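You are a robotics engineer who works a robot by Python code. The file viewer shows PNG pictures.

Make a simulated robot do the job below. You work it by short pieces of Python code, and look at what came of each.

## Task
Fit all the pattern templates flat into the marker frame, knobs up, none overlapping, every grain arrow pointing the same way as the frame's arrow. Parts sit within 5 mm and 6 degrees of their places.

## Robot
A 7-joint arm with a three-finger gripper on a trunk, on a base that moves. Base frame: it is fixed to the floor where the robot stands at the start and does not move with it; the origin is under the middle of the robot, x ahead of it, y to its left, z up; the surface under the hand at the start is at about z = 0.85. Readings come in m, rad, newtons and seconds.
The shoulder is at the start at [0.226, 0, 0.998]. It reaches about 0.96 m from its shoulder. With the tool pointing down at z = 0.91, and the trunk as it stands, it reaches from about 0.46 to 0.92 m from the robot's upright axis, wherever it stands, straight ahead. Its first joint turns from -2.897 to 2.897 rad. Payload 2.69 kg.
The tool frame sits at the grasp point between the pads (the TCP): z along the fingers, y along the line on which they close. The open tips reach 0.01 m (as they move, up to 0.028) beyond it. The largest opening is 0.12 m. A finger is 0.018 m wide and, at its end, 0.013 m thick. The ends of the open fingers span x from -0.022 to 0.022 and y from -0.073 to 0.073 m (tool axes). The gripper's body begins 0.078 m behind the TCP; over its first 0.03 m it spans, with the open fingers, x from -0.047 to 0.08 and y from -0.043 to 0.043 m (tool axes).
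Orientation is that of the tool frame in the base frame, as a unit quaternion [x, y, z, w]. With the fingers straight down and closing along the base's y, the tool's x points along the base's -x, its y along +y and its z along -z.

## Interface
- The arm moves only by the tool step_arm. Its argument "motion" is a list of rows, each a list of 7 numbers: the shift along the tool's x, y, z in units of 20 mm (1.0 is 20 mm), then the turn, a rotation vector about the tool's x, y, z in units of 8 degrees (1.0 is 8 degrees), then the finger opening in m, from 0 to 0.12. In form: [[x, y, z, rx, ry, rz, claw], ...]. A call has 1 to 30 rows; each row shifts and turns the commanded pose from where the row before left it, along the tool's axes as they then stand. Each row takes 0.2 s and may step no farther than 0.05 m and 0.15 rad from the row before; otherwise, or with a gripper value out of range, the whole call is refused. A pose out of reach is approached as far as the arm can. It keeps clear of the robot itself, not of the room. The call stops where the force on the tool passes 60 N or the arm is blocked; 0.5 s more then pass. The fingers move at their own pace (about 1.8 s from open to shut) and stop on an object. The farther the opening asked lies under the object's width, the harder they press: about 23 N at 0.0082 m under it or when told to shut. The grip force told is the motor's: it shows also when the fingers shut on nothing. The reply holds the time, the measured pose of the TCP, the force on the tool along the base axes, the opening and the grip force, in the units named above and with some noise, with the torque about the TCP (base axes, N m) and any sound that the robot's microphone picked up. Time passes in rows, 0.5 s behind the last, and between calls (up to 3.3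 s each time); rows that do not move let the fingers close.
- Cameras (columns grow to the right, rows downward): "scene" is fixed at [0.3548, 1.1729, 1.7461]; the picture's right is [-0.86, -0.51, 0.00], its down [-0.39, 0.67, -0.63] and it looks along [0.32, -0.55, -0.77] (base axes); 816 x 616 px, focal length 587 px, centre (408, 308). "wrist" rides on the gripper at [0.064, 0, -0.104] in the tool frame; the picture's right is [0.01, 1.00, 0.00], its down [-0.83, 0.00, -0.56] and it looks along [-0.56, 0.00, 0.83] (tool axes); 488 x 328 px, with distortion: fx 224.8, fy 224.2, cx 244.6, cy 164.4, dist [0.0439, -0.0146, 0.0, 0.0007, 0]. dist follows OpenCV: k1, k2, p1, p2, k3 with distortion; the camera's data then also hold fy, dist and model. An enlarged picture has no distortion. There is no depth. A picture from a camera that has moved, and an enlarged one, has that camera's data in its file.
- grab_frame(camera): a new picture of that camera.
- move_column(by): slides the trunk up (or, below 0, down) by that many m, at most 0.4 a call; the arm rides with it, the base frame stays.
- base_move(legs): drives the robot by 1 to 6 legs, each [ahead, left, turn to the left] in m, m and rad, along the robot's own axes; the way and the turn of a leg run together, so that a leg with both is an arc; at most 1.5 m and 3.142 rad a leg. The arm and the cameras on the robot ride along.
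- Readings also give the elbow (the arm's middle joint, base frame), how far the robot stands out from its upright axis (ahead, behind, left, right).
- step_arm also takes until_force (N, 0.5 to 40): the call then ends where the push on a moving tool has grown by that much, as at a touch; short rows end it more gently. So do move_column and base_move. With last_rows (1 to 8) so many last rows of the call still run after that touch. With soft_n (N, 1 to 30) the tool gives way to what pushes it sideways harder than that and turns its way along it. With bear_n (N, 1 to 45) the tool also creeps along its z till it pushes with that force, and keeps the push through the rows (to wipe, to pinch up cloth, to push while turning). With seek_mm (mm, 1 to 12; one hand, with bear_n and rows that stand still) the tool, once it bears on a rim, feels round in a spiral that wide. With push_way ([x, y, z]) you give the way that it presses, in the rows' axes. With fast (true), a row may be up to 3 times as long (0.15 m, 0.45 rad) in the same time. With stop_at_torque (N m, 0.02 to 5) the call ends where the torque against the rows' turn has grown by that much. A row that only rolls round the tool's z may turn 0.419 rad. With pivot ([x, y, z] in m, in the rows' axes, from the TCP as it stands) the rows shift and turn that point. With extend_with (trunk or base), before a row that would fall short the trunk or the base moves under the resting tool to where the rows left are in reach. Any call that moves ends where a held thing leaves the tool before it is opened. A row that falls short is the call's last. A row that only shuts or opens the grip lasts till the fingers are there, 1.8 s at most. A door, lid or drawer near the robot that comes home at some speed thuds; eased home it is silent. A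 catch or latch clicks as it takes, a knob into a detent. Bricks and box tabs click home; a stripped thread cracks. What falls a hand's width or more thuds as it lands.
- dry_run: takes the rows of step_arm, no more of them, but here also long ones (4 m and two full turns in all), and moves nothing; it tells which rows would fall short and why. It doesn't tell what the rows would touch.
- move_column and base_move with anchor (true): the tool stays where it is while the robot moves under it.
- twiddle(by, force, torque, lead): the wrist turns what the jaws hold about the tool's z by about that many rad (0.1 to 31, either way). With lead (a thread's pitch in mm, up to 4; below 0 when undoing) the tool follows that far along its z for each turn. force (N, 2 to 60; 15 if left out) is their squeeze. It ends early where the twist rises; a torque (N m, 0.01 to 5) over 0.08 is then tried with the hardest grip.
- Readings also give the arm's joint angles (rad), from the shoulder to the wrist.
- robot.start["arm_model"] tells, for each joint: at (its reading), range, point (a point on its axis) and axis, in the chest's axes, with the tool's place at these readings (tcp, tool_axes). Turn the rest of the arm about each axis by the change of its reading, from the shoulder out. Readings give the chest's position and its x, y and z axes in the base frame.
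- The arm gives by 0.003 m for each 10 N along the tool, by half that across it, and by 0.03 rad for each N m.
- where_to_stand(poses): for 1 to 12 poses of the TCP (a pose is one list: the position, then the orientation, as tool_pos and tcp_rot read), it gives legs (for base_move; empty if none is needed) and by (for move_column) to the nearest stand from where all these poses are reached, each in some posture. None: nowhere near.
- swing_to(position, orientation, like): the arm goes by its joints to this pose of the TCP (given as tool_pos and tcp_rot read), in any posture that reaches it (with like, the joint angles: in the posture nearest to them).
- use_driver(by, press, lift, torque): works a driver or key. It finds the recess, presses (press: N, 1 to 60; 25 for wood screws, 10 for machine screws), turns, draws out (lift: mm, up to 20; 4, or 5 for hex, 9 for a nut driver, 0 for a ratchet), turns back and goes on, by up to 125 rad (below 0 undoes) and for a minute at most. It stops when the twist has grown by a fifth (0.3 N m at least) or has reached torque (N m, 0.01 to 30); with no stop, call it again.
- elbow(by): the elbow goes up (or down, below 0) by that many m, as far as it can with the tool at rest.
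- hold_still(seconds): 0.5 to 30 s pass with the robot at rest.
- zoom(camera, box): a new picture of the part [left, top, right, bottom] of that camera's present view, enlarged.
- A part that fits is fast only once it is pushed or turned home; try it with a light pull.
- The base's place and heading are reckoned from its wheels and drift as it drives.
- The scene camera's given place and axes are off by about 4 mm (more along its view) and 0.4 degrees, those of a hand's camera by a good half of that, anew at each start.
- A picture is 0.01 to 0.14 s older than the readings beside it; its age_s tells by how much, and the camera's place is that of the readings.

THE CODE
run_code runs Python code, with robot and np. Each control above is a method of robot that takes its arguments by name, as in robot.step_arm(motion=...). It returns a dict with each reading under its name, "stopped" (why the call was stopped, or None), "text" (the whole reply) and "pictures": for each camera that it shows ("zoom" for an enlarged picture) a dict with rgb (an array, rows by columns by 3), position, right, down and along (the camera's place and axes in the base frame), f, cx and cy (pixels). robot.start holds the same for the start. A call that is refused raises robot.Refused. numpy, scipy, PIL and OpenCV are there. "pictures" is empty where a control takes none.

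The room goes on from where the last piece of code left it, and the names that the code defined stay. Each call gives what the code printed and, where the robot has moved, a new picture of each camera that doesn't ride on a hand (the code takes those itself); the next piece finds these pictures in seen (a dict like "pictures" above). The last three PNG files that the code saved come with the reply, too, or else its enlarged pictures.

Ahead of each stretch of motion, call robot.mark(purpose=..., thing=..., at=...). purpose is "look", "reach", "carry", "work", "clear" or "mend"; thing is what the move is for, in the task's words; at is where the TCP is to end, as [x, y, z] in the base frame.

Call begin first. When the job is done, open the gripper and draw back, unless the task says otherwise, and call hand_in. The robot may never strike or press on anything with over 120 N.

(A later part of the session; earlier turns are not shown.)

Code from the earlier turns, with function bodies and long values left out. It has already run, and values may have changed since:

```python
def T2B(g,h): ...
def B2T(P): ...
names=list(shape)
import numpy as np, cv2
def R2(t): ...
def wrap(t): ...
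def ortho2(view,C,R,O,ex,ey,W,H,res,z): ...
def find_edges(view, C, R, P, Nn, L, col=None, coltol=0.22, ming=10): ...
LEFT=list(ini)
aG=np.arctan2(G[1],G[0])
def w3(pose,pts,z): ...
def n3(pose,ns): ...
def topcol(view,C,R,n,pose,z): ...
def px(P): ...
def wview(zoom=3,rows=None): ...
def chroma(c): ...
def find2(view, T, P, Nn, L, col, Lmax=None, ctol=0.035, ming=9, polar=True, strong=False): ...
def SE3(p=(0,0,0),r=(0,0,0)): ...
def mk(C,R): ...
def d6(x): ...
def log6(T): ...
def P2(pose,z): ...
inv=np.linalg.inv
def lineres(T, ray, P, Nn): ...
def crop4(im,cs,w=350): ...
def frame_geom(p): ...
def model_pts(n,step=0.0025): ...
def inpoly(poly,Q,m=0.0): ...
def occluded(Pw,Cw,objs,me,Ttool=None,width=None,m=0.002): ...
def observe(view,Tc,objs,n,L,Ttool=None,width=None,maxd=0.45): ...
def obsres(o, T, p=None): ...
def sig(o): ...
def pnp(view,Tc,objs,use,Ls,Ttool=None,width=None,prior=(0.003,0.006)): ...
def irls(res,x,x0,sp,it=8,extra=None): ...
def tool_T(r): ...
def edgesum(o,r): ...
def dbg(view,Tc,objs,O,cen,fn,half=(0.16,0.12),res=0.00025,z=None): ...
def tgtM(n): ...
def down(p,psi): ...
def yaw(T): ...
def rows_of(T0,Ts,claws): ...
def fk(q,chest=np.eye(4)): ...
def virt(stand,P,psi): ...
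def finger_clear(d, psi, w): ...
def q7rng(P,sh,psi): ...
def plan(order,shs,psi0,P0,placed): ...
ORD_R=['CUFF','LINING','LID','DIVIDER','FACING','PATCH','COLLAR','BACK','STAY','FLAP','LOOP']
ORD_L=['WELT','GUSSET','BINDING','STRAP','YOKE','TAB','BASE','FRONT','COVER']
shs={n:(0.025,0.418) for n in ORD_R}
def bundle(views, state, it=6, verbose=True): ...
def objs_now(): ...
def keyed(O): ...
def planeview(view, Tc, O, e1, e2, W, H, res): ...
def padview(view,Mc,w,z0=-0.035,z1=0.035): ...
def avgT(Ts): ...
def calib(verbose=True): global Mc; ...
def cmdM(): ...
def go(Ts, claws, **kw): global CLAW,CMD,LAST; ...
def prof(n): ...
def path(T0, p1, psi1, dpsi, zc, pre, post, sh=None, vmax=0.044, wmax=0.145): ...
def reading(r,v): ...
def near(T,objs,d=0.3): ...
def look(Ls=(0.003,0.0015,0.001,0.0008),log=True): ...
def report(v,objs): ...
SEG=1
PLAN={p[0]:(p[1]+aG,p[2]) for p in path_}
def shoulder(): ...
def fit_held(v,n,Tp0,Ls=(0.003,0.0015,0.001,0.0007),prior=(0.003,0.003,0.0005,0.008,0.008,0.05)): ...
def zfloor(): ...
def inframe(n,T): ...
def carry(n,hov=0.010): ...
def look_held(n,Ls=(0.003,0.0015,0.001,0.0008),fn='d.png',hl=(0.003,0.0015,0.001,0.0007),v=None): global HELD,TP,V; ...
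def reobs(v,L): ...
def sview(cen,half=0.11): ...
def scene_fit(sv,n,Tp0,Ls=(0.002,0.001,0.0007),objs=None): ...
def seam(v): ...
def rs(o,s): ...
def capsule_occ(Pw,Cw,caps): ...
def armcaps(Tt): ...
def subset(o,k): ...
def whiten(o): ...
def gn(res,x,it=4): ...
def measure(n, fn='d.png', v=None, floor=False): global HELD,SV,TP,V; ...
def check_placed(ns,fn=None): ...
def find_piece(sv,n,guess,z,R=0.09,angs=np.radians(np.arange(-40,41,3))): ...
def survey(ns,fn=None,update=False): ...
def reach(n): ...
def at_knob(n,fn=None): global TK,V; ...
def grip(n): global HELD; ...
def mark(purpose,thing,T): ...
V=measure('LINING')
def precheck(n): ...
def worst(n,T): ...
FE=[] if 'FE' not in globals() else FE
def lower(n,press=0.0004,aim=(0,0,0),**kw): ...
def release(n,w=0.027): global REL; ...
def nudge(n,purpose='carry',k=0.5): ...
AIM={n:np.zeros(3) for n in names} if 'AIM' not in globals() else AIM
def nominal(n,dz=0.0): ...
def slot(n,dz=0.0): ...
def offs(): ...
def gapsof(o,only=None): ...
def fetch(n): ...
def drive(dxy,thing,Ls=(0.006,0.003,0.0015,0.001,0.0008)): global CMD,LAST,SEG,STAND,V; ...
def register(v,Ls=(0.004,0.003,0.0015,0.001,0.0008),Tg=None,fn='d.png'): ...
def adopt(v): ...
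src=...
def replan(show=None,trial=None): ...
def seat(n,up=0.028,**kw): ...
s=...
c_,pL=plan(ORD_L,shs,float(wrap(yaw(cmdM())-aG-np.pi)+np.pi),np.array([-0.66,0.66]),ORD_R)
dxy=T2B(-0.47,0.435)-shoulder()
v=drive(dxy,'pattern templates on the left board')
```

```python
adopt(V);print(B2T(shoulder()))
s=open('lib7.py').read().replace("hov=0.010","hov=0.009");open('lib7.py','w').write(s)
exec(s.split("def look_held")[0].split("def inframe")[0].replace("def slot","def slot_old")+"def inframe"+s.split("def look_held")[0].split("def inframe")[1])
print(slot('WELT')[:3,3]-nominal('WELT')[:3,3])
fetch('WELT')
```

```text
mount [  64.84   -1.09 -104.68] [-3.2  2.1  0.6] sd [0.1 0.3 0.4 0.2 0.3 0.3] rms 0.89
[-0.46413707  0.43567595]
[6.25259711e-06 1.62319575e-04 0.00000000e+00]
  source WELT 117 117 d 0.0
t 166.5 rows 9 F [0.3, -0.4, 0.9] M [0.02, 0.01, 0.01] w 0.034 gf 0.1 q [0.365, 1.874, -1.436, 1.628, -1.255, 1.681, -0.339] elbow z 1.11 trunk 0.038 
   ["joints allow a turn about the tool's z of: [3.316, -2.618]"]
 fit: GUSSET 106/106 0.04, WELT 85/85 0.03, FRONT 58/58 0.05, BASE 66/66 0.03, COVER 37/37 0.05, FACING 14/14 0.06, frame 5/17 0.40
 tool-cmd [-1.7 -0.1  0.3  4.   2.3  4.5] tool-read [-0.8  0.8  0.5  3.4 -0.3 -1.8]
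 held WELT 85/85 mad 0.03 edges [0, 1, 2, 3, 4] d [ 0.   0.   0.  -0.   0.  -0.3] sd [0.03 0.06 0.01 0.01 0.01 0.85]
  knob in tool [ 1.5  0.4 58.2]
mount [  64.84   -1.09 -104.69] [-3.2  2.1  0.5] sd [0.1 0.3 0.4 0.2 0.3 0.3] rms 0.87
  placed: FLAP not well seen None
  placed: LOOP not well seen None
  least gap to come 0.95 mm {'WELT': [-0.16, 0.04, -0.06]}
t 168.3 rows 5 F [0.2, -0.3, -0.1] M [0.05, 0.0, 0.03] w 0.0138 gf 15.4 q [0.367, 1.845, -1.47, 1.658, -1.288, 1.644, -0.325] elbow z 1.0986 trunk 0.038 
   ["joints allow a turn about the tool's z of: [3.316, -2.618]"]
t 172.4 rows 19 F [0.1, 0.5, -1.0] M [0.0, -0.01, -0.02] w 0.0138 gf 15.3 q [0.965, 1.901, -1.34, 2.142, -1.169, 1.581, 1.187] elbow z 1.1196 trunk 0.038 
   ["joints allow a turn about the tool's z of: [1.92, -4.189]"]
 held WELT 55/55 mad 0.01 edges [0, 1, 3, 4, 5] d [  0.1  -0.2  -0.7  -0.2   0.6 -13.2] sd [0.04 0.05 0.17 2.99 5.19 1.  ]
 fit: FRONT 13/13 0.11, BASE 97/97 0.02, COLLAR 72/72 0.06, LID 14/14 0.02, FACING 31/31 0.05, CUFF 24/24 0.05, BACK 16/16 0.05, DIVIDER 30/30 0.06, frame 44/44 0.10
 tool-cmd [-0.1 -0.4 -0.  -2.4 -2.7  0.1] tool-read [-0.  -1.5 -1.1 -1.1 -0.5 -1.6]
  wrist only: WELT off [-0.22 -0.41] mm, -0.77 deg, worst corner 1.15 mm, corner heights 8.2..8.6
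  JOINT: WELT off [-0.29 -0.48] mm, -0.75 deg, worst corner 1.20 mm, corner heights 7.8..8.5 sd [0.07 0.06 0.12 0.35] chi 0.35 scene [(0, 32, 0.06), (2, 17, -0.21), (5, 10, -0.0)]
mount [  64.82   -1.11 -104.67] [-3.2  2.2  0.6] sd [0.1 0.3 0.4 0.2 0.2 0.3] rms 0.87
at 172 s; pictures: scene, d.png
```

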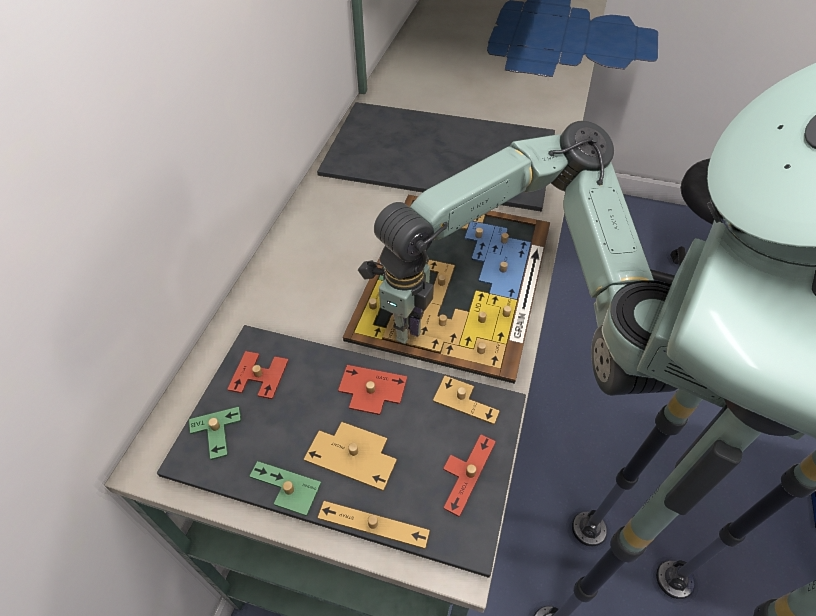

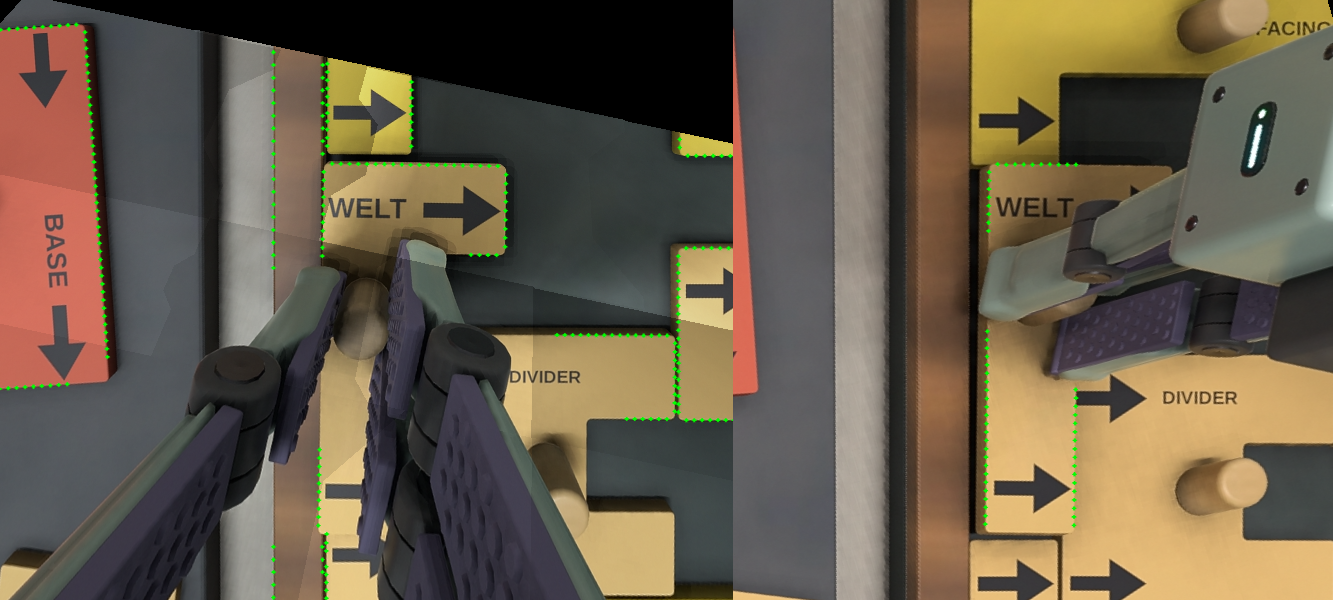

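```python
s=open('lib15.py').read().split("def seat")[0].replace("hs=[h-0.001,h-0.003,0.004,0.002,0.0006,-press]","hs=[h-0.0007,(h+0.004)/2,0.0042,0.0024,0.0008,-press]");open('lib15.py','w').write(s);exec(s)
seat('WELT');fetch('GUSSET')
```

```text
adj [-0.04  0.05  0.  ]
t 174.0 rows 6 F [-0.8, 0.2, -0.2] M [0.04, 0.0, 0.03] w 0.0138 gf 15.2 q [0.962, 1.894, -1.358, 2.147, -1.185, 1.571, 1.182] elbow z 1.1217 trunk 0.038 
   ["joints allow a turn about the tool's z of: [1.92, -4.189]"]
 held WELT 49/49 mad 0.02 edges [0, 1, 3, 4, 5] d [ 0.1  0.   0.1 -1.7  0.6 -0.1] sd [0.04 0.06 0.16 2.97 5.23 1.02]
 fit: BASE 90/90 0.02, COLLAR 70/70 0.08, LID 10/10 0.04, FACING 42/42 0.05, CUFF 24/24 0.03, BACK 14/14 0.08, DIVIDER 26/26 0.04, frame 60/60 0.11
 tool-cmd [ 0.3 -0.8 -1.  -1.7 -1.9  3.9] tool-read [ 0.2  0.4  0.7  0.2  1.1 -2.3]
  wrist only: WELT off [-0.51  0.51] mm, -0.22 deg, worst corner 0.77 mm, corner heights 0.2..0.9
  JOINT: WELT off [-0.46  0.52] mm, -0.24 deg, worst corner 0.75 mm, corner heights 0.4..0.9 sd [0.07 0.06 0.1  0.35] chi 0.38 scene [(0, 33, -0.1), (2, 17, -0.01), (5, 10, -0.02)]
mount [  64.82   -1.1  -104.67] [-3.2  2.2  0.5] sd [0.1 0.3 0.4 0.2 0.2 0.3] rms 0.86
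  least gap to come 0.95 mm 
  knob in hand [-0.3  0.9 32.4]
t 175.6 rows 3 F [0.4, -0.3, 0.8] M [-0.01, 0.05, -0.01] w 0.0266 gf 0.0 q [0.969, 1.923, -1.302, 2.117, -1.131, 1.609, 1.168] elbow z 1.1318 trunk 0.038 
   ["joints allow a turn about the tool's z of: [1.92, -4.189]"]
 fit: FRONT 41/41 0.11, BASE 123/123 0.03, COLLAR 78/78 0.04, LID 11/11 0.01, PATCH 5/5 0.01, FACING 42/42 0.05, CUFF 47/47 0.05, BACK 23/23 0.08, DIVIDER 23/23 0.07, frame 64/68 0.09
 tool-cmd [-0.4  0.1 -0.6 -1.8 -1.   5.1] tool-read [-0.1  0.1  0.1  1.4  1.6 -0.8]
 held WELT 77/77 mad 0.02 edges [0, 1, 2, 3, 4] d [-0.1  0.2  0.  -0.   0.   1.4] sd [0.03 0.06 0.01 0.01 0.01 0.87]
  released: WELT off [-0.52  0.73] mm, -0.16 deg, worst corner 0.77 mm
  source GUSSET 153 153 d 0.0
t 177.8 rows 9 F [0.2, 0.5, 0.0] M [0.01, -0.05, -0.02] w 0.0341 gf 0.1 q [0.152, 1.89, -1.587, 1.15, -1.272, 1.691, 1.206] elbow z 1.1105 trunk 0.038 
   ["joints allow a turn about the tool's z of: [1.92, -4.189]"]
 fit: TAB 76/76 0.04, GUSSET 67/67 0.07, FACING 52/52 0.07, frame 18/25 0.08
 tool-cmd [-0.9  0.1 -0.1 -6.4 -4.7  4.9] tool-read [-0.9 -0.5 -0.4 -1.7 -1.8 -0.9]
 held GUSSET 67/67 mad 0.03 edges [0, 1, 2, 3, 4, 8, 9, 11] d [ 0.   0.1  0.   0.   0.  -0. ] sd [0.04 0.04 0.01 0.01 0.01 1.16]
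  knob in tool [ 1.3 -0.4 58.6]
mount [  64.81   -1.09 -104.66] [-3.2  2.2  0.7] sd [0.1 0.3 0.4 0.2 0.2 0.3] rms 0.87
  placed: LOOP not well seen None
  placed: WELT off [-0.44  0.71] mm, -0.16 deg, worst corner 0.75 mm 96 96
  least gap to come 0.95 mm {'GUSSET': [-0.37, 0.02, -0.5]}
t 180.0 rows 5 F [0.4, 0.4, -0.8] M [-0.01, -0.01, -0.03] w 0.014 gf 14.7 q [0.162, 1.857, -1.606, 1.185, -1.293, 1.648, 1.218] elbow z 1.0975 trunk 0.038 
   ["joints allow a turn about the tool's z of: [1.92, -4.189]"]
t 183.1 rows 14 F [-0.5, 0.6, 0.5] M [0.01, 0.0, -0.02] w 0.014 gf 14.4 q [1.023, 1.852, -1.36, 2.035, -1.227, 1.627, 1.328] elbow z 1.1085 trunk 0.038 
   ["joints allow a turn about the tool's z of: [1.745, -4.363]"]
 held GUSSET 34/34 mad 0.01 edges [0, 4, 8, 9, 11] d [-0.3 -0.5 -0.1  0.6 -0.4 -8.3] sd [0.07 0.09 0.2  2.81 5.54 2.36]
 fit: WELT 36/36 0.10, BASE 71/71 0.04, COLLAR 75/75 0.04, PATCH 25/25 0.07, FACING 98/98 0.05, CUFF 19/19 0.02, BACK 29/29 0.09, DIVIDER 14/14 0.04, frame 51/58 0.14
 tool-cmd [-0.3 -0.3 -0.2  0.8  1.9  1.6] tool-read [ 0.3 -1.5 -0.6  0.9 -0.1 -1.8]
  wrist only: GUSSET off [-0.62 -0.57] mm, -0.57 deg, worst corner 1.03 mm, corner heights 9.0..9.3
  JOINT: GUSSET off [-0.69 -0.66] mm, -0.72 deg, worst corner 1.21 mm, corner heights 8.8..9.2 sd [0.06 0.05 0.1  0.96] chi 0.61 scene [(0, 9, -0.03), (1, 4, 0.04), (2, 10, 0.01), (3, 4, -0.01), (5, 5, 0.13), (10, 18, -0.07), (11, 9, 0.1)]
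mount [  64.8    -1.09 -104.65] [-3.2  2.1  0.7] sd [0.1 0.3 0.4 0.2 0.2 0.3] rms 0.87
at 183 s; pictures: scene, e.png, d.png
```

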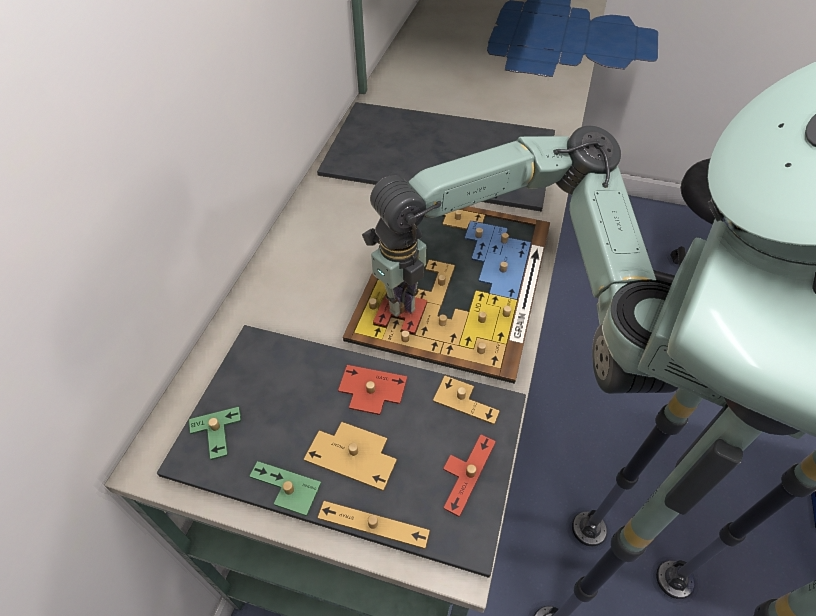

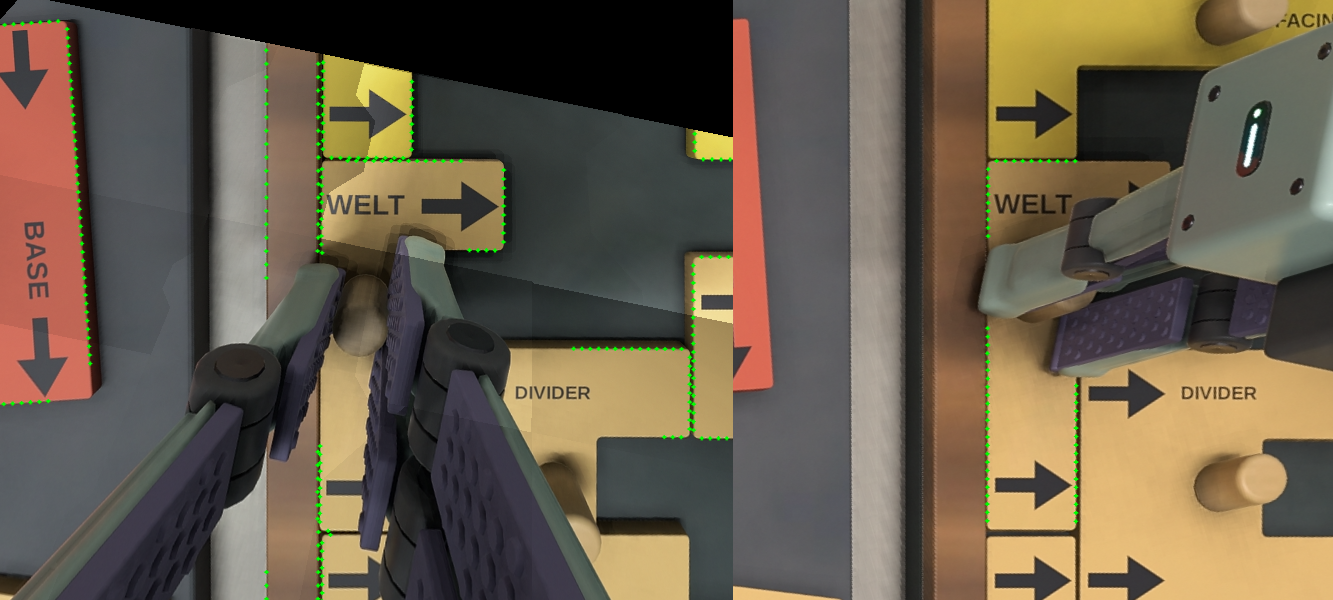

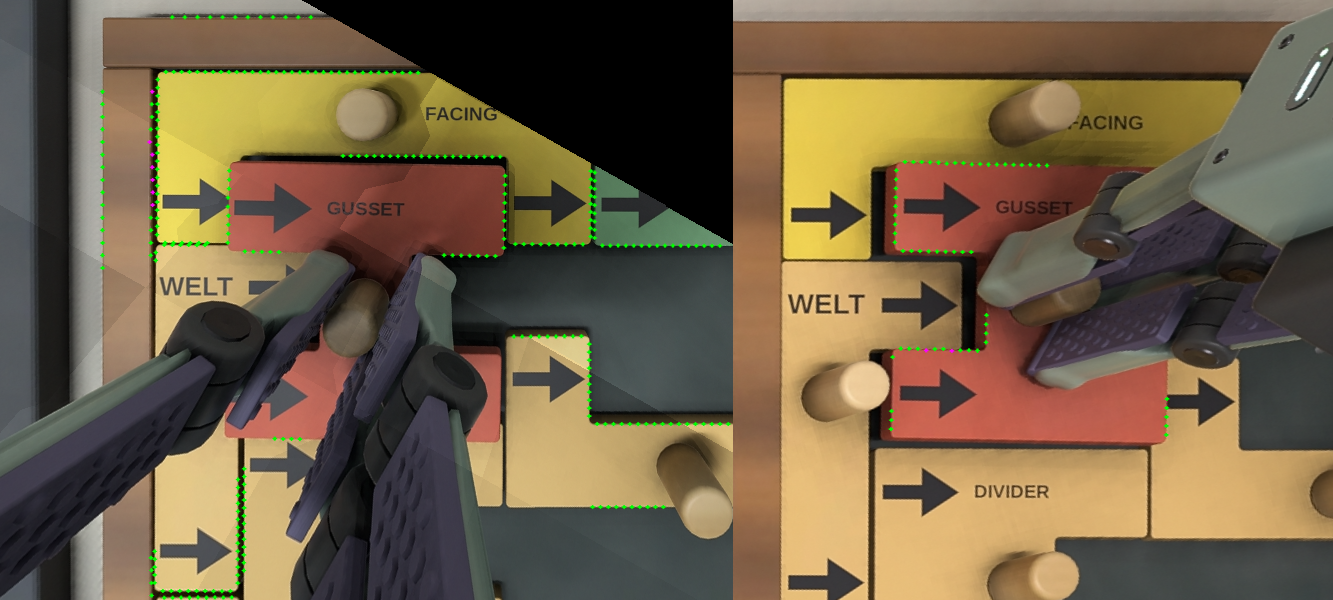

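```python
s=open('lib19.py').read().replace("press=0.0005,**kw","press=0.0008,**kw");open('lib19.py','w').write(s);exec(s)
seat('GUSSET');fetch('BINDING')
```

```text
adj [-0.45 -0.26  0.  ]
t 184.5 rows 6 F [0.3, -0.4, 3.5] M [0.01, 0.01, 0.01] w 0.014 gf 14.6 q [1.023, 1.841, -1.377, 2.042, -1.244, 1.614, 1.321] elbow z 1.1021 trunk 0.038 
   ["joints allow a turn about the tool's z of: [1.745, -4.363]"]
 held GUSSET 34/34 mad 0.01 edges [0, 4, 8, 9, 11] d [ 0.   0.  -0.  -1.  -1.3  1.4] sd [0.07 0.08 0.17 2.78 5.16 2.31]
 fit: WELT 42/42 0.08, BASE 50/50 0.07, COLLAR 68/68 0.05, PATCH 26/26 0.07, FACING 120/120 0.04, CUFF 19/19 0.07, BACK 22/22 0.09, DIVIDER 26/26 0.07, frame 44/51 0.15
 tool-cmd [-0.   0.  -1.   1.   1.6  5.5] tool-read [-0.2 -0.9  0.   0.  -0.4 -0.4]
  wrist only: GUSSET off [ 0.45 -0.43] mm, -0.18 deg, worst corner 0.58 mm, corner heights -0.2..0.1
  JOINT: GUSSET off [ 0.46 -0.45] mm, -0.12 deg, worst corner 0.55 mm, corner heights -0.1..0.0 sd [0.06 0.05 0.09 0.96] chi 0.47 scene [(0, 9, -0.18), (1, 4, 0.02), (2, 10, -0.07), (3, 3, 0.03), (5, 5, -0.02), (10, 18, -0.07), (11, 9, 0.02)]
mount [  64.8    -1.1  -104.64] [-3.2  2.1  0.7] sd [0.1 0.3 0.4 0.2 0.2 0.3] rms 0.87
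  least gap to come 0.95 mm 
  knob in hand [-0.7  0.7 31.8]
t 186.0 rows 3 F [0.0, -0.6, -0.6] M [0.02, 0.04, 0.02] w 0.0272 gf 0.0 q [1.025, 1.874, -1.328, 2.012, -1.196, 1.649, 1.309] elbow z 1.1179 trunk 0.038 
   ["joints allow a turn about the tool's z of: [1.745, -4.363]"]
 fit: WELT 60/60 0.12, BASE 78/78 0.06, COLLAR 101/101 0.04, PATCH 28/28 0.07, FACING 124/124 0.04, CUFF 46/46 0.05, BACK 29/29 0.11, DIVIDER 45/45 0.02, frame 71/74 0.12
 tool-cmd [-0.  -0.   0.2  1.7  3.5  5.5] tool-read [ 0.1  0.6  1.3  0.5  0.5 -0.3]
 held GUSSET 58/58 mad 0.02 edges [0, 1, 2, 4, 8, 9, 11] d [-0.   0.  -0.   0.  -0.  -0.2] sd [0.05 0.04 0.01 0.01 0.01 1.34]
  released: GUSSET off [ 0.44 -0.42] mm, -0.14 deg, worst corner 0.54 mm
  source BINDING 123 123 d 0.0
t 188.7 rows 11 F [0.2, 0.5, -0.8] M [-0.02, 0.03, 0.02] w 0.0342 gf 0.1 q [-0.054, 1.943, -1.559, 1.456, -1.199, 1.628, 1.801] elbow z 1.1293 trunk 0.038 
   ["joints allow a turn about the tool's z of: [1.222, -4.887]"]
 fit: BINDING 82/82 0.06, FRONT 83/83 0.02, STRAP 19/19 0.02
 tool-cmd [ 0.  -1.   0.4 -5.5 -2.6  2.7] tool-read [ 0.1  0.3  0.9  0.1  1.6 -0.7]
 held BINDING 82/82 mad 0.06 edges [0, 1, 2, 3, 4, 5] d [-0.   0.   0.  -0.   0.   0.9] sd [0.05 0.04 0.01 0.01 0.01 0.95]
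  knob in tool [ 0.2  0.7 58.2]
mount [  64.8    -1.1  -104.64] [-3.2  2.1  0.7] sd [0.1 0.3 0.4 0.2 0.2 0.3] rms 0.88
  placed: WELT off [-0.43  0.7 ] mm, -0.19 deg, worst corner 0.74 mm 96 96
  placed: GUSSET off [ 0.43 -0.43] mm, -0.25 deg, worst corner 0.61 mm 60 60
  least gap to come 0.95 mm {'BINDING': [-0.27, -0.69, -0.12]}
t 190.7 rows 5 F [0.3, -0.5, -1.0] M [0.02, 0.0, -0.01] w 0.0139 gf 15.4 q [-0.045, 1.913, -1.585, 1.491, -1.229, 1.587, 1.813] elbow z 1.1202 trunk 0.038 
   ["joints allow a turn about the tool's z of: [1.222, -4.712]"]
t 194.6 rows 18 F [-0.1, 0.0, 0.1] M [0.01, -0.01, -0.04] w 0.0139 gf 15.3 q [1.19, 1.761, -1.314, 2.004, -1.288, 1.716, -0.456] elbow z 1.0761 trunk 0.038 
   ["joints allow a turn about the tool's z of: [2.443, -2.618]"]
 held BINDING 50/50 mad 0.01 edges [0, 1, 3, 4, 5] d [  0.5  -0.1   0.3  -0.2   1.  -10.4] sd [0.08 0.08 0.18 5.8  3.6  1.98]
 fit: GUSSET 38/38 0.05, COLLAR 24/24 0.03, LID 74/74 0.03, STAY 6/6 0.03, PATCH 57/57 0.05, FACING 27/27 0.06, BACK 25/25 0.16, LINING 67/67 0.04, DIVIDER 79/79 0.03, frame 84/100 0.10
 tool-cmd [-0.8 -0.8 -0.4  0.   2.9  2.9] tool-read [ 0.2 -1.  -0.2 -0.6 -1.2  1.5]
  wrist only: BINDING off [ 0.72 -1.2 ] mm, -0.77 deg, worst corner 1.76 mm, corner heights 9.6..10.1
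  JOINT: BINDING off [ 0.74 -1.26] mm, -0.79 deg, worst corner 1.83 mm, corner heights 9.3..9.8 sd [0.07 0.07 0.14 0.62] chi 0.60 scene [(1, 5, 0.04), (4, 23, -0.07), (5, 6, -0.06)]
mount [  64.81   -1.12 -104.65] [-3.2  2.1  0.6] sd [0.1 0.3 0.4 0.2 0.2 0.3] rms 0.88
at 195 s; pictures: scene, e.png, d.png
```

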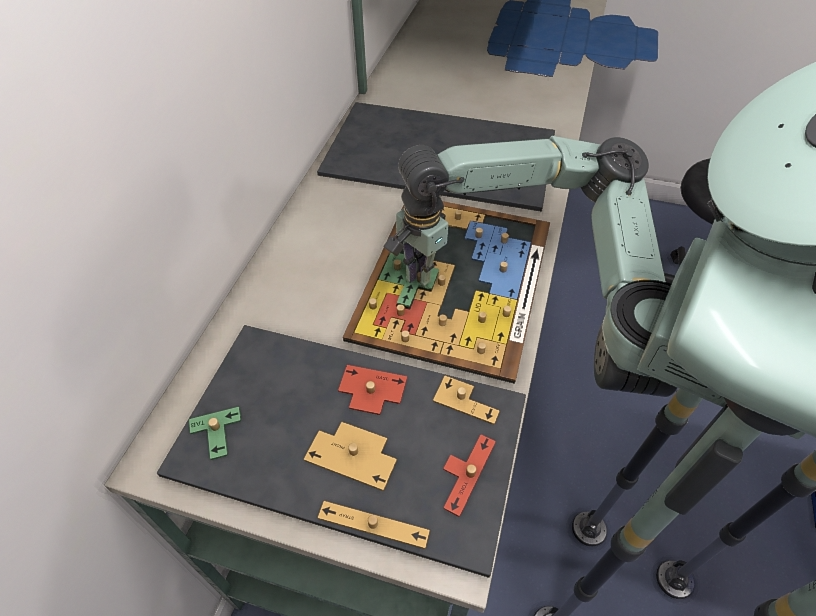

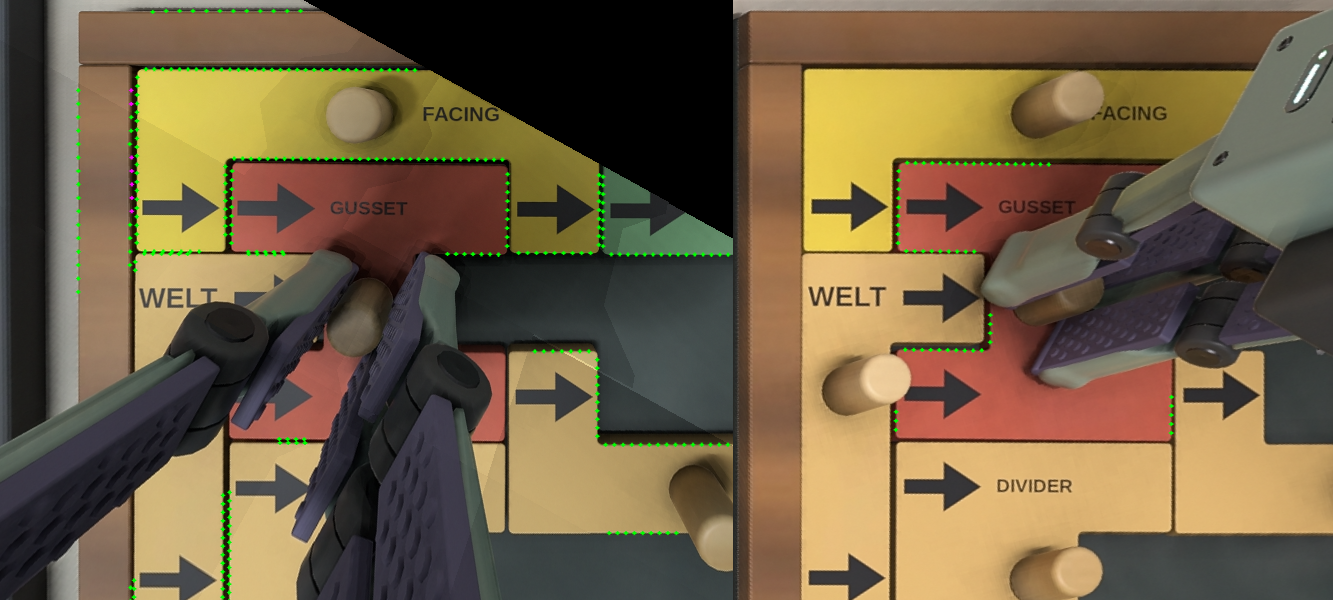

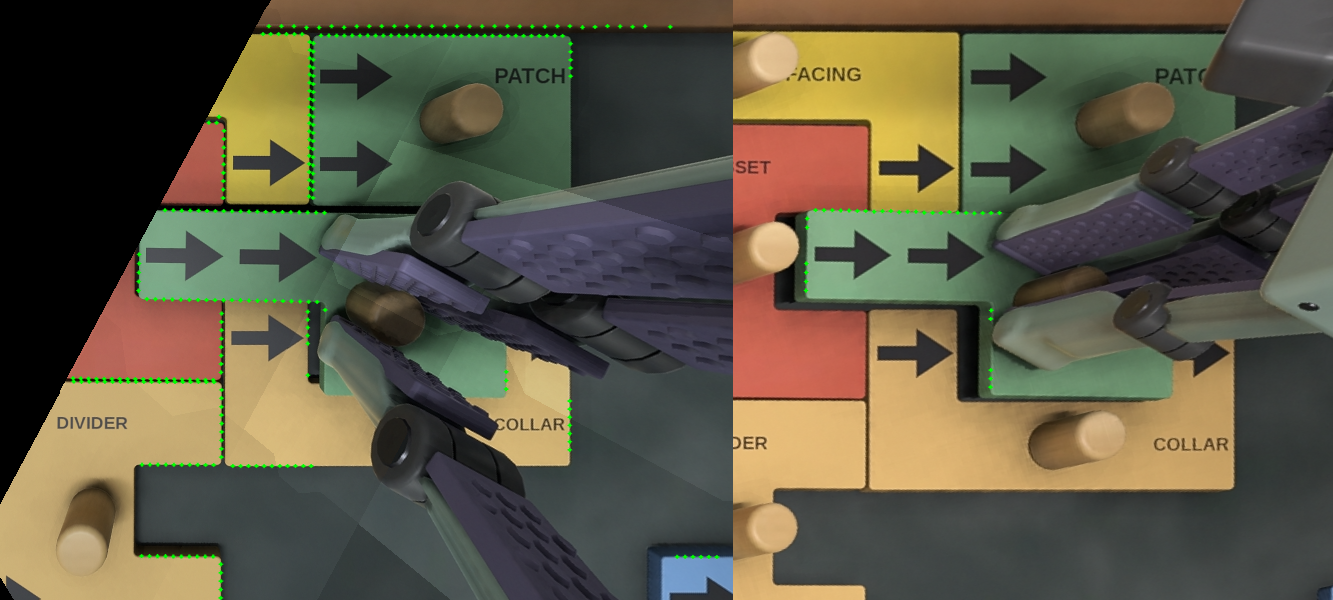

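```python
s=open('lib15.py').read()
s=s.replace("dy=wrap(yaw(goal)-yaw(TP))+0.4*wrap(yaw(Tt)-yaw(T0))","ym=np.mean([wrap(yaw(v['T']@inv(Mc))-yaw(inv(BC[SEG])@c)) for v,c in [(v,v['cmd']) for v in LOG if v['seg']==SEG and v.get('cmd') is not None]+[(v,c) for v,c,s in FE if s==SEG]]);dy=wrap(yaw(goal)-yaw(TP))+0.6*(wrap(yaw(Tt)-yaw(T0))-ym);print('  mean yaw error %.1f mrad'%(ym*1e3))")
s=s.replace("ef=np.mean(fe[-4:],0) if fe else eh*0.5","ef=np.sum(fe[-4:],0)/(len(fe[-4:])+1) if fe else eh*0.5")
open('lib15.py','w').write(s);exec(s)
seat('BINDING');fetch('STRAP')
```

```text
mean yaw error -2.1 mrad
  adj [-0.65 -0.43  0.  ]
t 196.0 rows 6 F [1.0, 0.4, 3.5] M [-0.01, 0.04, 0.02] w 0.0139 gf 15.2 q [1.187, 1.749, -1.332, 2.011, -1.306, 1.703, -0.468] elbow z 1.0734 trunk 0.038 
   ["joints allow a turn about the tool's z of: [2.793, -2.443]"]
 held BINDING 50/50 mad 0.01 edges [0, 1, 3, 4, 5] d [-0.  -0.   0.1  0.1  0.9 -0.2] sd [0.07 0.08 0.16 5.73 3.59 1.91]
 fit: GUSSET 56/56 0.05, COLLAR 36/36 0.07, LID 70/70 0.05, PATCH 54/54 0.05, FACING 38/38 0.06, BACK 24/24 0.14, LINING 62/62 0.05, DIVIDER 76/76 0.03, frame 81/92 0.13
 tool-cmd [-0.  -0.3 -1.3  0.9  3.7 -0.4] tool-read [ 0.5  1.1  0.7  1.7  0.8 -0.7]
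  wrist only: BINDING off [-0.26 -0.19] mm, 0.14 deg, worst corner 0.36 mm, corner heights 0.0..0.8
  JOINT: BINDING off [-0.27 -0.21] mm, 0.16 deg, worst corner 0.41 mm, corner heights -0.1..0.2 sd [0.07 0.06 0.12 0.63] chi 0.65 scene [(1, 5, 0.12), (4, 22, -0.07), (5, 3, 0.0)]
mount [  64.8    -1.1  -104.65] [-3.2  2.1  0.7] sd [0.1 0.3 0.4 0.2 0.2 0.3] rms 0.88
  least gap to come 0.95 mm 
  knob in hand [-0.5  0.7 31.4]
t 197.5 rows 3 F [0.2, 0.1, -0.2] M [0.02, -0.01, 0.05] w 0.0268 gf 0.1 q [1.183, 1.782, -1.285, 1.983, -1.258, 1.737, -0.475] elbow z 1.0862 trunk 0.038 
   ["joints allow a turn about the tool's z of: [2.269, -2.443]"]
 fit: GUSSET 47/47 0.04, COLLAR 53/53 0.05, LID 86/86 0.03, STAY 35/35 0.03, PATCH 58/58 0.02, FACING 37/37 0.04, BACK 25/25 0.15, LINING 68/68 0.05, DIVIDER 85/85 0.03, frame 92/108 0.07
 tool-cmd [-0.4 -0.5  0.  -2.   4.6 -0.7] tool-read [ 0.3  0.4 -0.3 -1.2  1.6 -1. ]
 held BINDING 76/76 mad 0.03 edges [0, 1, 2, 3, 4, 5] d [0.  0.3 0.  0.  0.  0.3] sd [0.05 0.04 0.01 0.01 0.01 0.98]
  released: BINDING off [-0.23  0.05] mm, 0.18 deg, worst corner 0.31 mm
  source STRAP 134 134 d 0.0
t 200.9 rows 14 F [0.2, -0.4, 1.1] M [0.04, 0.02, -0.03] w 0.0338 gf 0.1 q [-0.016, 1.92, -1.395, 1.869, -1.189, 1.63, 0.463] elbow z 1.127 trunk 0.038 
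   ["joints allow a turn about the tool's z of: [2.618, -3.491]"]
 fit: FRONT 39/39 0.03, STRAP 97/97 0.05, YOKE 6/6 0.07
 tool-cmd [ 1.6  0.   0.4 -2.2 -1.5  6.6] tool-read [-0.4 -0.4  0.5  0.5 -1.2  0.7]
 held STRAP 97/97 mad 0.03 edges [0, 1, 2, 3] d [ 0.   0.   0.  -0.  -0.   0.4] sd [0.06 0.02 0.01 0.01 0.01 0.49]
  knob in tool [-1.5 -0.1 58.1]
mount [  64.81   -1.1  -104.65] [-3.2  2.1  0.7] sd [0.1 0.3 0.4 0.2 0.2 0.3] rms 0.89
  placed: GUSSET not well seen None
  placed: BINDING not well seen None
  least gap to come 0.95 mm {'STRAP': [-0.35, -0.26, 0.04]}
t 202.6 rows 5 F [0.1, -0.4, 0.5] M [0.03, 0.05, -0.01] w 0.0137 gf 15.4 q [-0.01, 1.89, -1.435, 1.904, -1.227, 1.592, 0.468] elbow z 1.1162 trunk 0.038 
   ["joints allow a turn about the tool's z of: [2.618, -3.491]"]
t 206.7 rows 19 F [-0.2, -1.0, -0.7] M [-0.02, 0.01, 0.03] w 0.0137 gf 15.0 q [1.401, 1.808, -1.285, 2.182, -1.211, 1.662, 0.956] elbow z 1.0939 trunk 0.038 
   ["joints allow a turn about the tool's z of: [1.047, -4.014]"]
 held STRAP 73/79 mad 0.02 edges [0, 1, 2, 3] d [ 0.   0.2  0.   0.7 -0.8 12.8] sd [0.19 0.06 0.11 4.89 4.03 1.62]
 fit: GUSSET 88/88 0.03, WELT 65/65 0.10, BINDING 51/51 0.05, COVER 27/27 0.16, COLLAR 69/69 0.04, LID 27/27 0.06, LOOP 62/62 0.08, STAY 60/60 0.04, CUFF 26/26 0.10, BACK 66/66 0.06, LINING 28/28 0.04, DIVIDER 48/48 0.04, frame 62/64 0.05
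 tool-cmd [-0.4 -0.4  0.3  2.  -0.6  3.2] tool-read [ 0.5  0.8 -0.7  1.6 -0.9  1.7]
  wrist only: STRAP off [-0.56  0.03] mm, 0.57 deg, worst corner 0.86 mm, corner heights 8.6..8.8
  JOINT: STRAP off [-0.29 -0.05] mm, 0.44 deg, worst corner 0.69 mm, corner heights 8.0..9.2 sd [0.09 0.08 0.12 0.51] chi 0.42 scene [(2, 25, -0.01), (3, 4, 0.02)]
mount [  64.81   -1.09 -104.66] [-3.2  2.   0.8] sd [0.1 0.3 0.4 0.2 0.2 0.3] rms 0.89
at 207 s; pictures: scene, e.png, d.png
```

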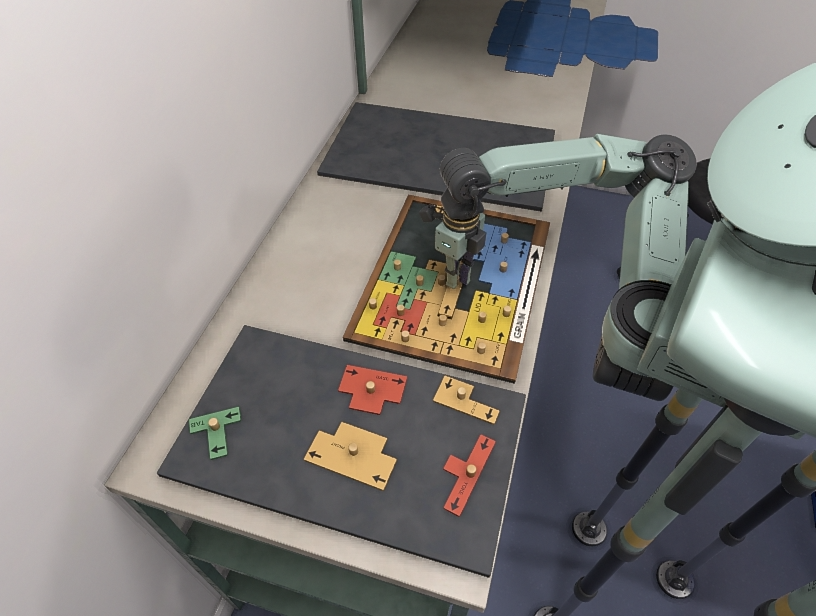

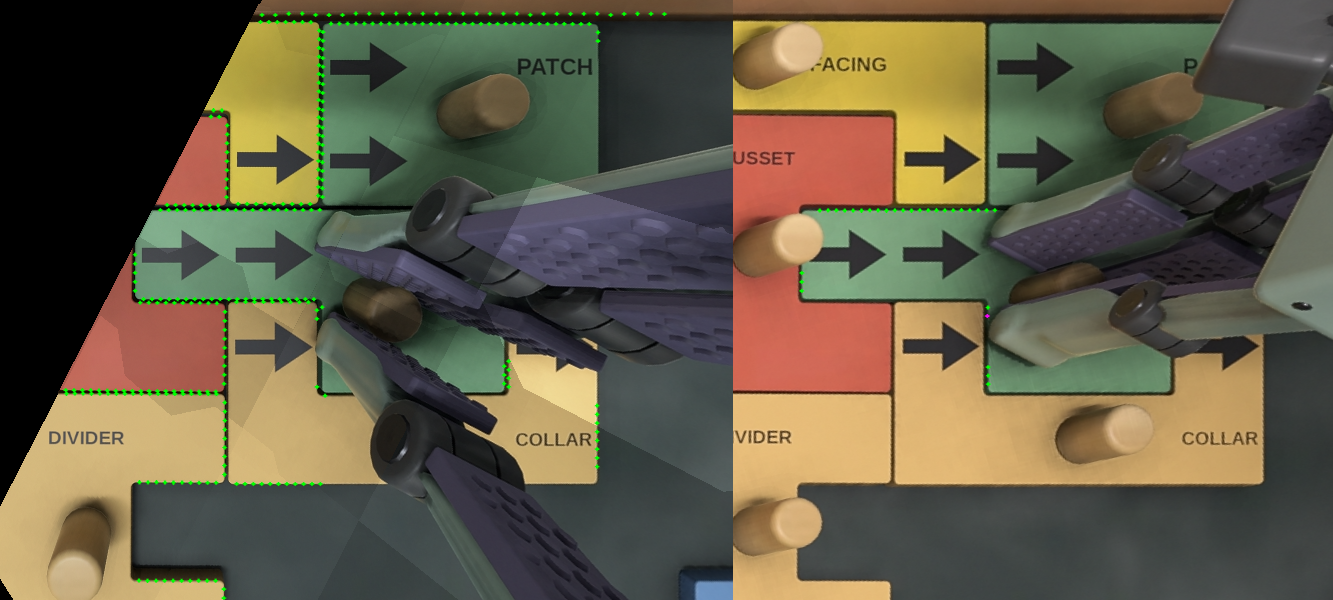

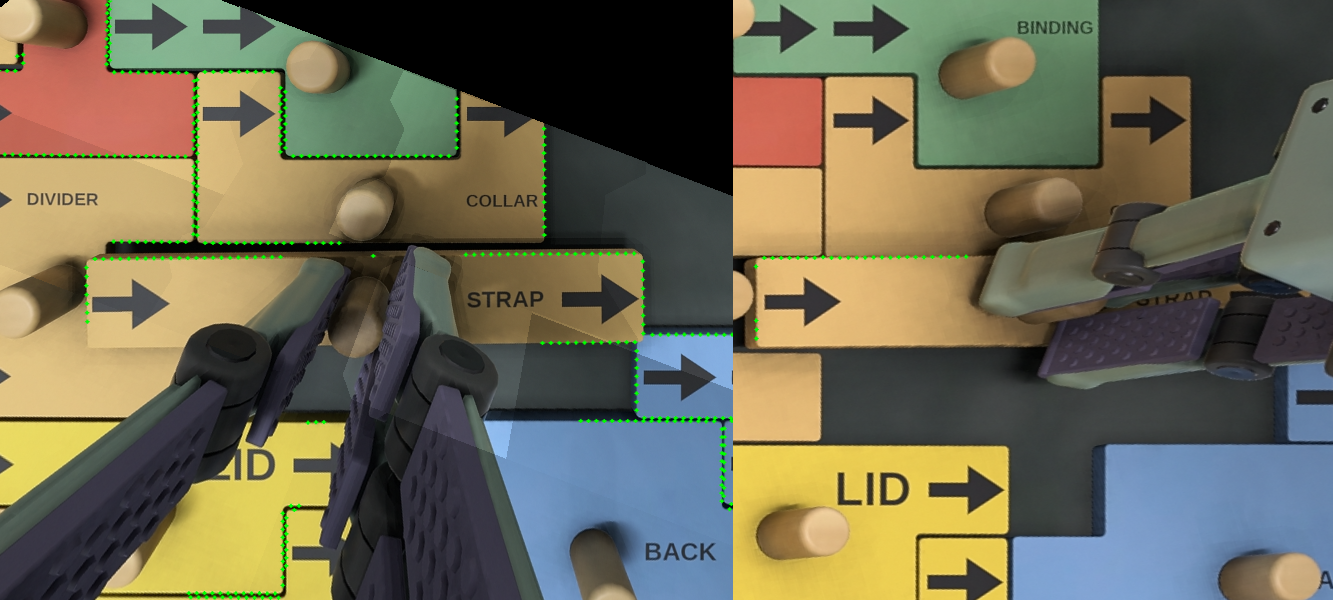

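```python
seat('STRAP');fetch('YOKE')
```

```text
mean yaw error -1.2 mrad
  adj [-0.31  0.18  0.  ]
t 208.2 rows 6 F [-0.3, 1.2, 1.5] M [-0.04, 0.03, 0.0] w 0.0137 gf 15.0 q [1.403, 1.801, -1.304, 2.19, -1.229, 1.649, 0.965] elbow z 1.092 trunk 0.038 
   ["joints allow a turn about the tool's z of: [1.222, -4.014]"]
 held STRAP 72/75 mad 0.02 edges [0, 1, 2, 3] d [-0.  -0.   0.  -1.1 -2.1  0.3] sd [0.19 0.06 0.1  4.81 3.96 1.59]
 fit: GUSSET 84/84 0.03, WELT 60/60 0.12, BINDING 52/52 0.06, COVER 19/19 0.16, COLLAR 75/78 0.05, LID 29/29 0.08, LOOP 58/58 0.08, STAY 53/53 0.05, CUFF 25/25 0.09, BACK 63/63 0.06, LINING 27/27 0.05, DIVIDER 55/55 0.03, frame 45/49 0.08
 tool-cmd [ 0.2 -0.  -0.3  0.3  0.5  1.2] tool-read [-0.   0.4  0.1 -0.1  0.5  0.9]
  wrist only: STRAP off [0.24 0.09] mm, 0.09 deg, worst corner 0.26 mm, corner heights -0.4..0.1
  JOINT: STRAP off [0.21 0.08] mm, 0.09 deg, worst corner 0.23 mm, corner heights -0.3..0.1 sd [0.09 0.07 0.11 0.51] chi 0.37 scene [(2, 25, 0.0), (3, 2, -0.02)]
mount [  64.82   -1.09 -104.66] [-3.2  2.   0.8] sd [0.1 0.3 0.4 0.2 0.2 0.3] rms 0.89
  least gap to come 0.93 mm 
  knob in hand [ 0.2  0.8 31.5]
t 209.7 rows 3 F [0.6, 0.3, -0.5] M [-0.03, 0.0, 0.03] w 0.0266 gf 0.1 q [1.403, 1.833, -1.248, 2.157, -1.173, 1.682, 0.955] elbow z 1.103 trunk 0.038 
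   ["joints allow a turn about the tool's z of: [0.873, -4.014]"]
 fit: GUSSET 83/83 0.04, WELT 70/70 0.08, BINDING 52/52 0.07, COVER 29/29 0.09, COLLAR 91/91 0.04, LID 44/44 0.01, LOOP 79/80 0.07, STAY 75/75 0.06, CUFF 24/24 0.13, BACK 62/62 0.07, LINING 46/46 0.03, DIVIDER 53/53 0.06, frame 76/92 0.05
 tool-cmd [ 0.1 -0.   0.6  0.4  0.5  0.8] tool-read [-0.6 -0.2  0.2  0.7  0.3  0.5]
 held STRAP 97/97 mad 0.04 edges [0, 1, 2, 3] d [-0.1  0.1 -0.   0.  -0.   1.7] sd [0.06 0.02 0.01 0.01 0.01 0.47]
  released: STRAP off [0.07 0.15] mm, 0.19 deg, worst corner 0.42 mm
  source YOKE 89 89 d 0.0
t 215.4 rows 26 F [-0.2, -0.5, 0.1] M [0.0, -0.01, 0.01] w 0.0338 gf 0.1 q [0.244, 1.778, -1.093, 2.391, -1.073, 1.733, -0.977] elbow z 1.0876 trunk 0.038 
   ["joints allow a turn about the tool's z of: [4.189, -2.094]"]
 fit: FRONT 12/12 0.04, YOKE 96/96 0.02, COVER 77/77 0.02, CUFF 56/56 0.12, frame 26/53 0.04
 tool-cmd [-0.  -0.1  1.   6.2 -2.6 -0.9] tool-read [ 0.2  0.7  0.3 -0.3 -2.  -0.8]
 held YOKE 97/97 mad 0.02 edges [0, 1, 2, 3, 4, 5, 6, 7] d [ 0.  -0.   0.  -0.   0.  -0.2] sd [0.04 0.03 0.01 0.01 0.01 0.64]
  knob in tool [ 0.2  0.5 57.5]
mount [  64.82   -1.08 -104.66] [-3.3  2.   0.7] sd [0.1 0.3 0.4 0.2 0.2 0.3] rms 0.88
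  placed: BINDING off [-0.21  0.01] mm, 0.18 deg, worst corner 0.29 mm 73 75
  placed: STRAP not well seen (13, 13)
  least gap to come 0.90 mm {'YOKE': [-0.18, -0.02, 0.26]}
t 217.8 rows 5 F [0.1, -0.4, -0.8] M [0.02, -0.04, 0.03] w 0.0142 gf 13.2 q [0.255, 1.744, -1.154, 2.433, -1.138, 1.698, -0.972] elbow z 1.0723 trunk 0.038 
   ["joints allow a turn about the tool's z of: [4.189, -2.094]"]
t 223.9 rows 28 F [-0.3, 0.5, 0.4] M [0.0, -0.03, -0.04] w 0.0142 gf 13.4 q [1.506, 1.82, -1.264, 2.227, -1.185, 1.653, 0.49] elbow z 1.0961 trunk 0.038 
   ["joints allow a turn about the tool's z of: [0.873, -3.491]"]
 held YOKE 59/63 mad 0.02 edges [0, 2, 5, 6, 7] d [ -0.1  -0.5  -0.2   0.   -3.4 -11.6] sd [0.17 0.05 0.1  2.83 4.71 2.07]
 fit: STRAP 61/67 0.08, COLLAR 63/63 0.03, LID 70/70 0.05, LOOP 53/53 0.02, STAY 67/67 0.10, CUFF 87/87 0.04, BACK 18/18 0.03, LINING 17/17 0.04, DIVIDER 78/78 0.04, frame 39/61 0.13
 tool-cmd [ 0.2 -0.1 -0.3  1.7  0.2 -5.1] tool-read [ 0.3  0.4  0.1  0.3 -0.1 -0.7]
  wrist only: YOKE off [-0.16 -0.26] mm, -0.39 deg, worst corner 0.73 mm, corner heights 9.0..9.3
  JOINT: YOKE off [-0.04 -0.2 ] mm, -0.40 deg, worst corner 0.68 mm, corner heights 9.2..9.3 sd [0.08 0.07 0.11 0.59] chi 0.57 scene [(1, 10, -0.04), (3, 7, 0.04), (6, 24, -0.09), (7, 9, -0.18)]
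mount [  64.82   -1.07 -104.66] [-3.3  2.   0.7] sd [0.1 0.3 0.4 0.2 0.2 0.3] rms 0.88
at 224 s; pictures: scene, e.png, d.png
```

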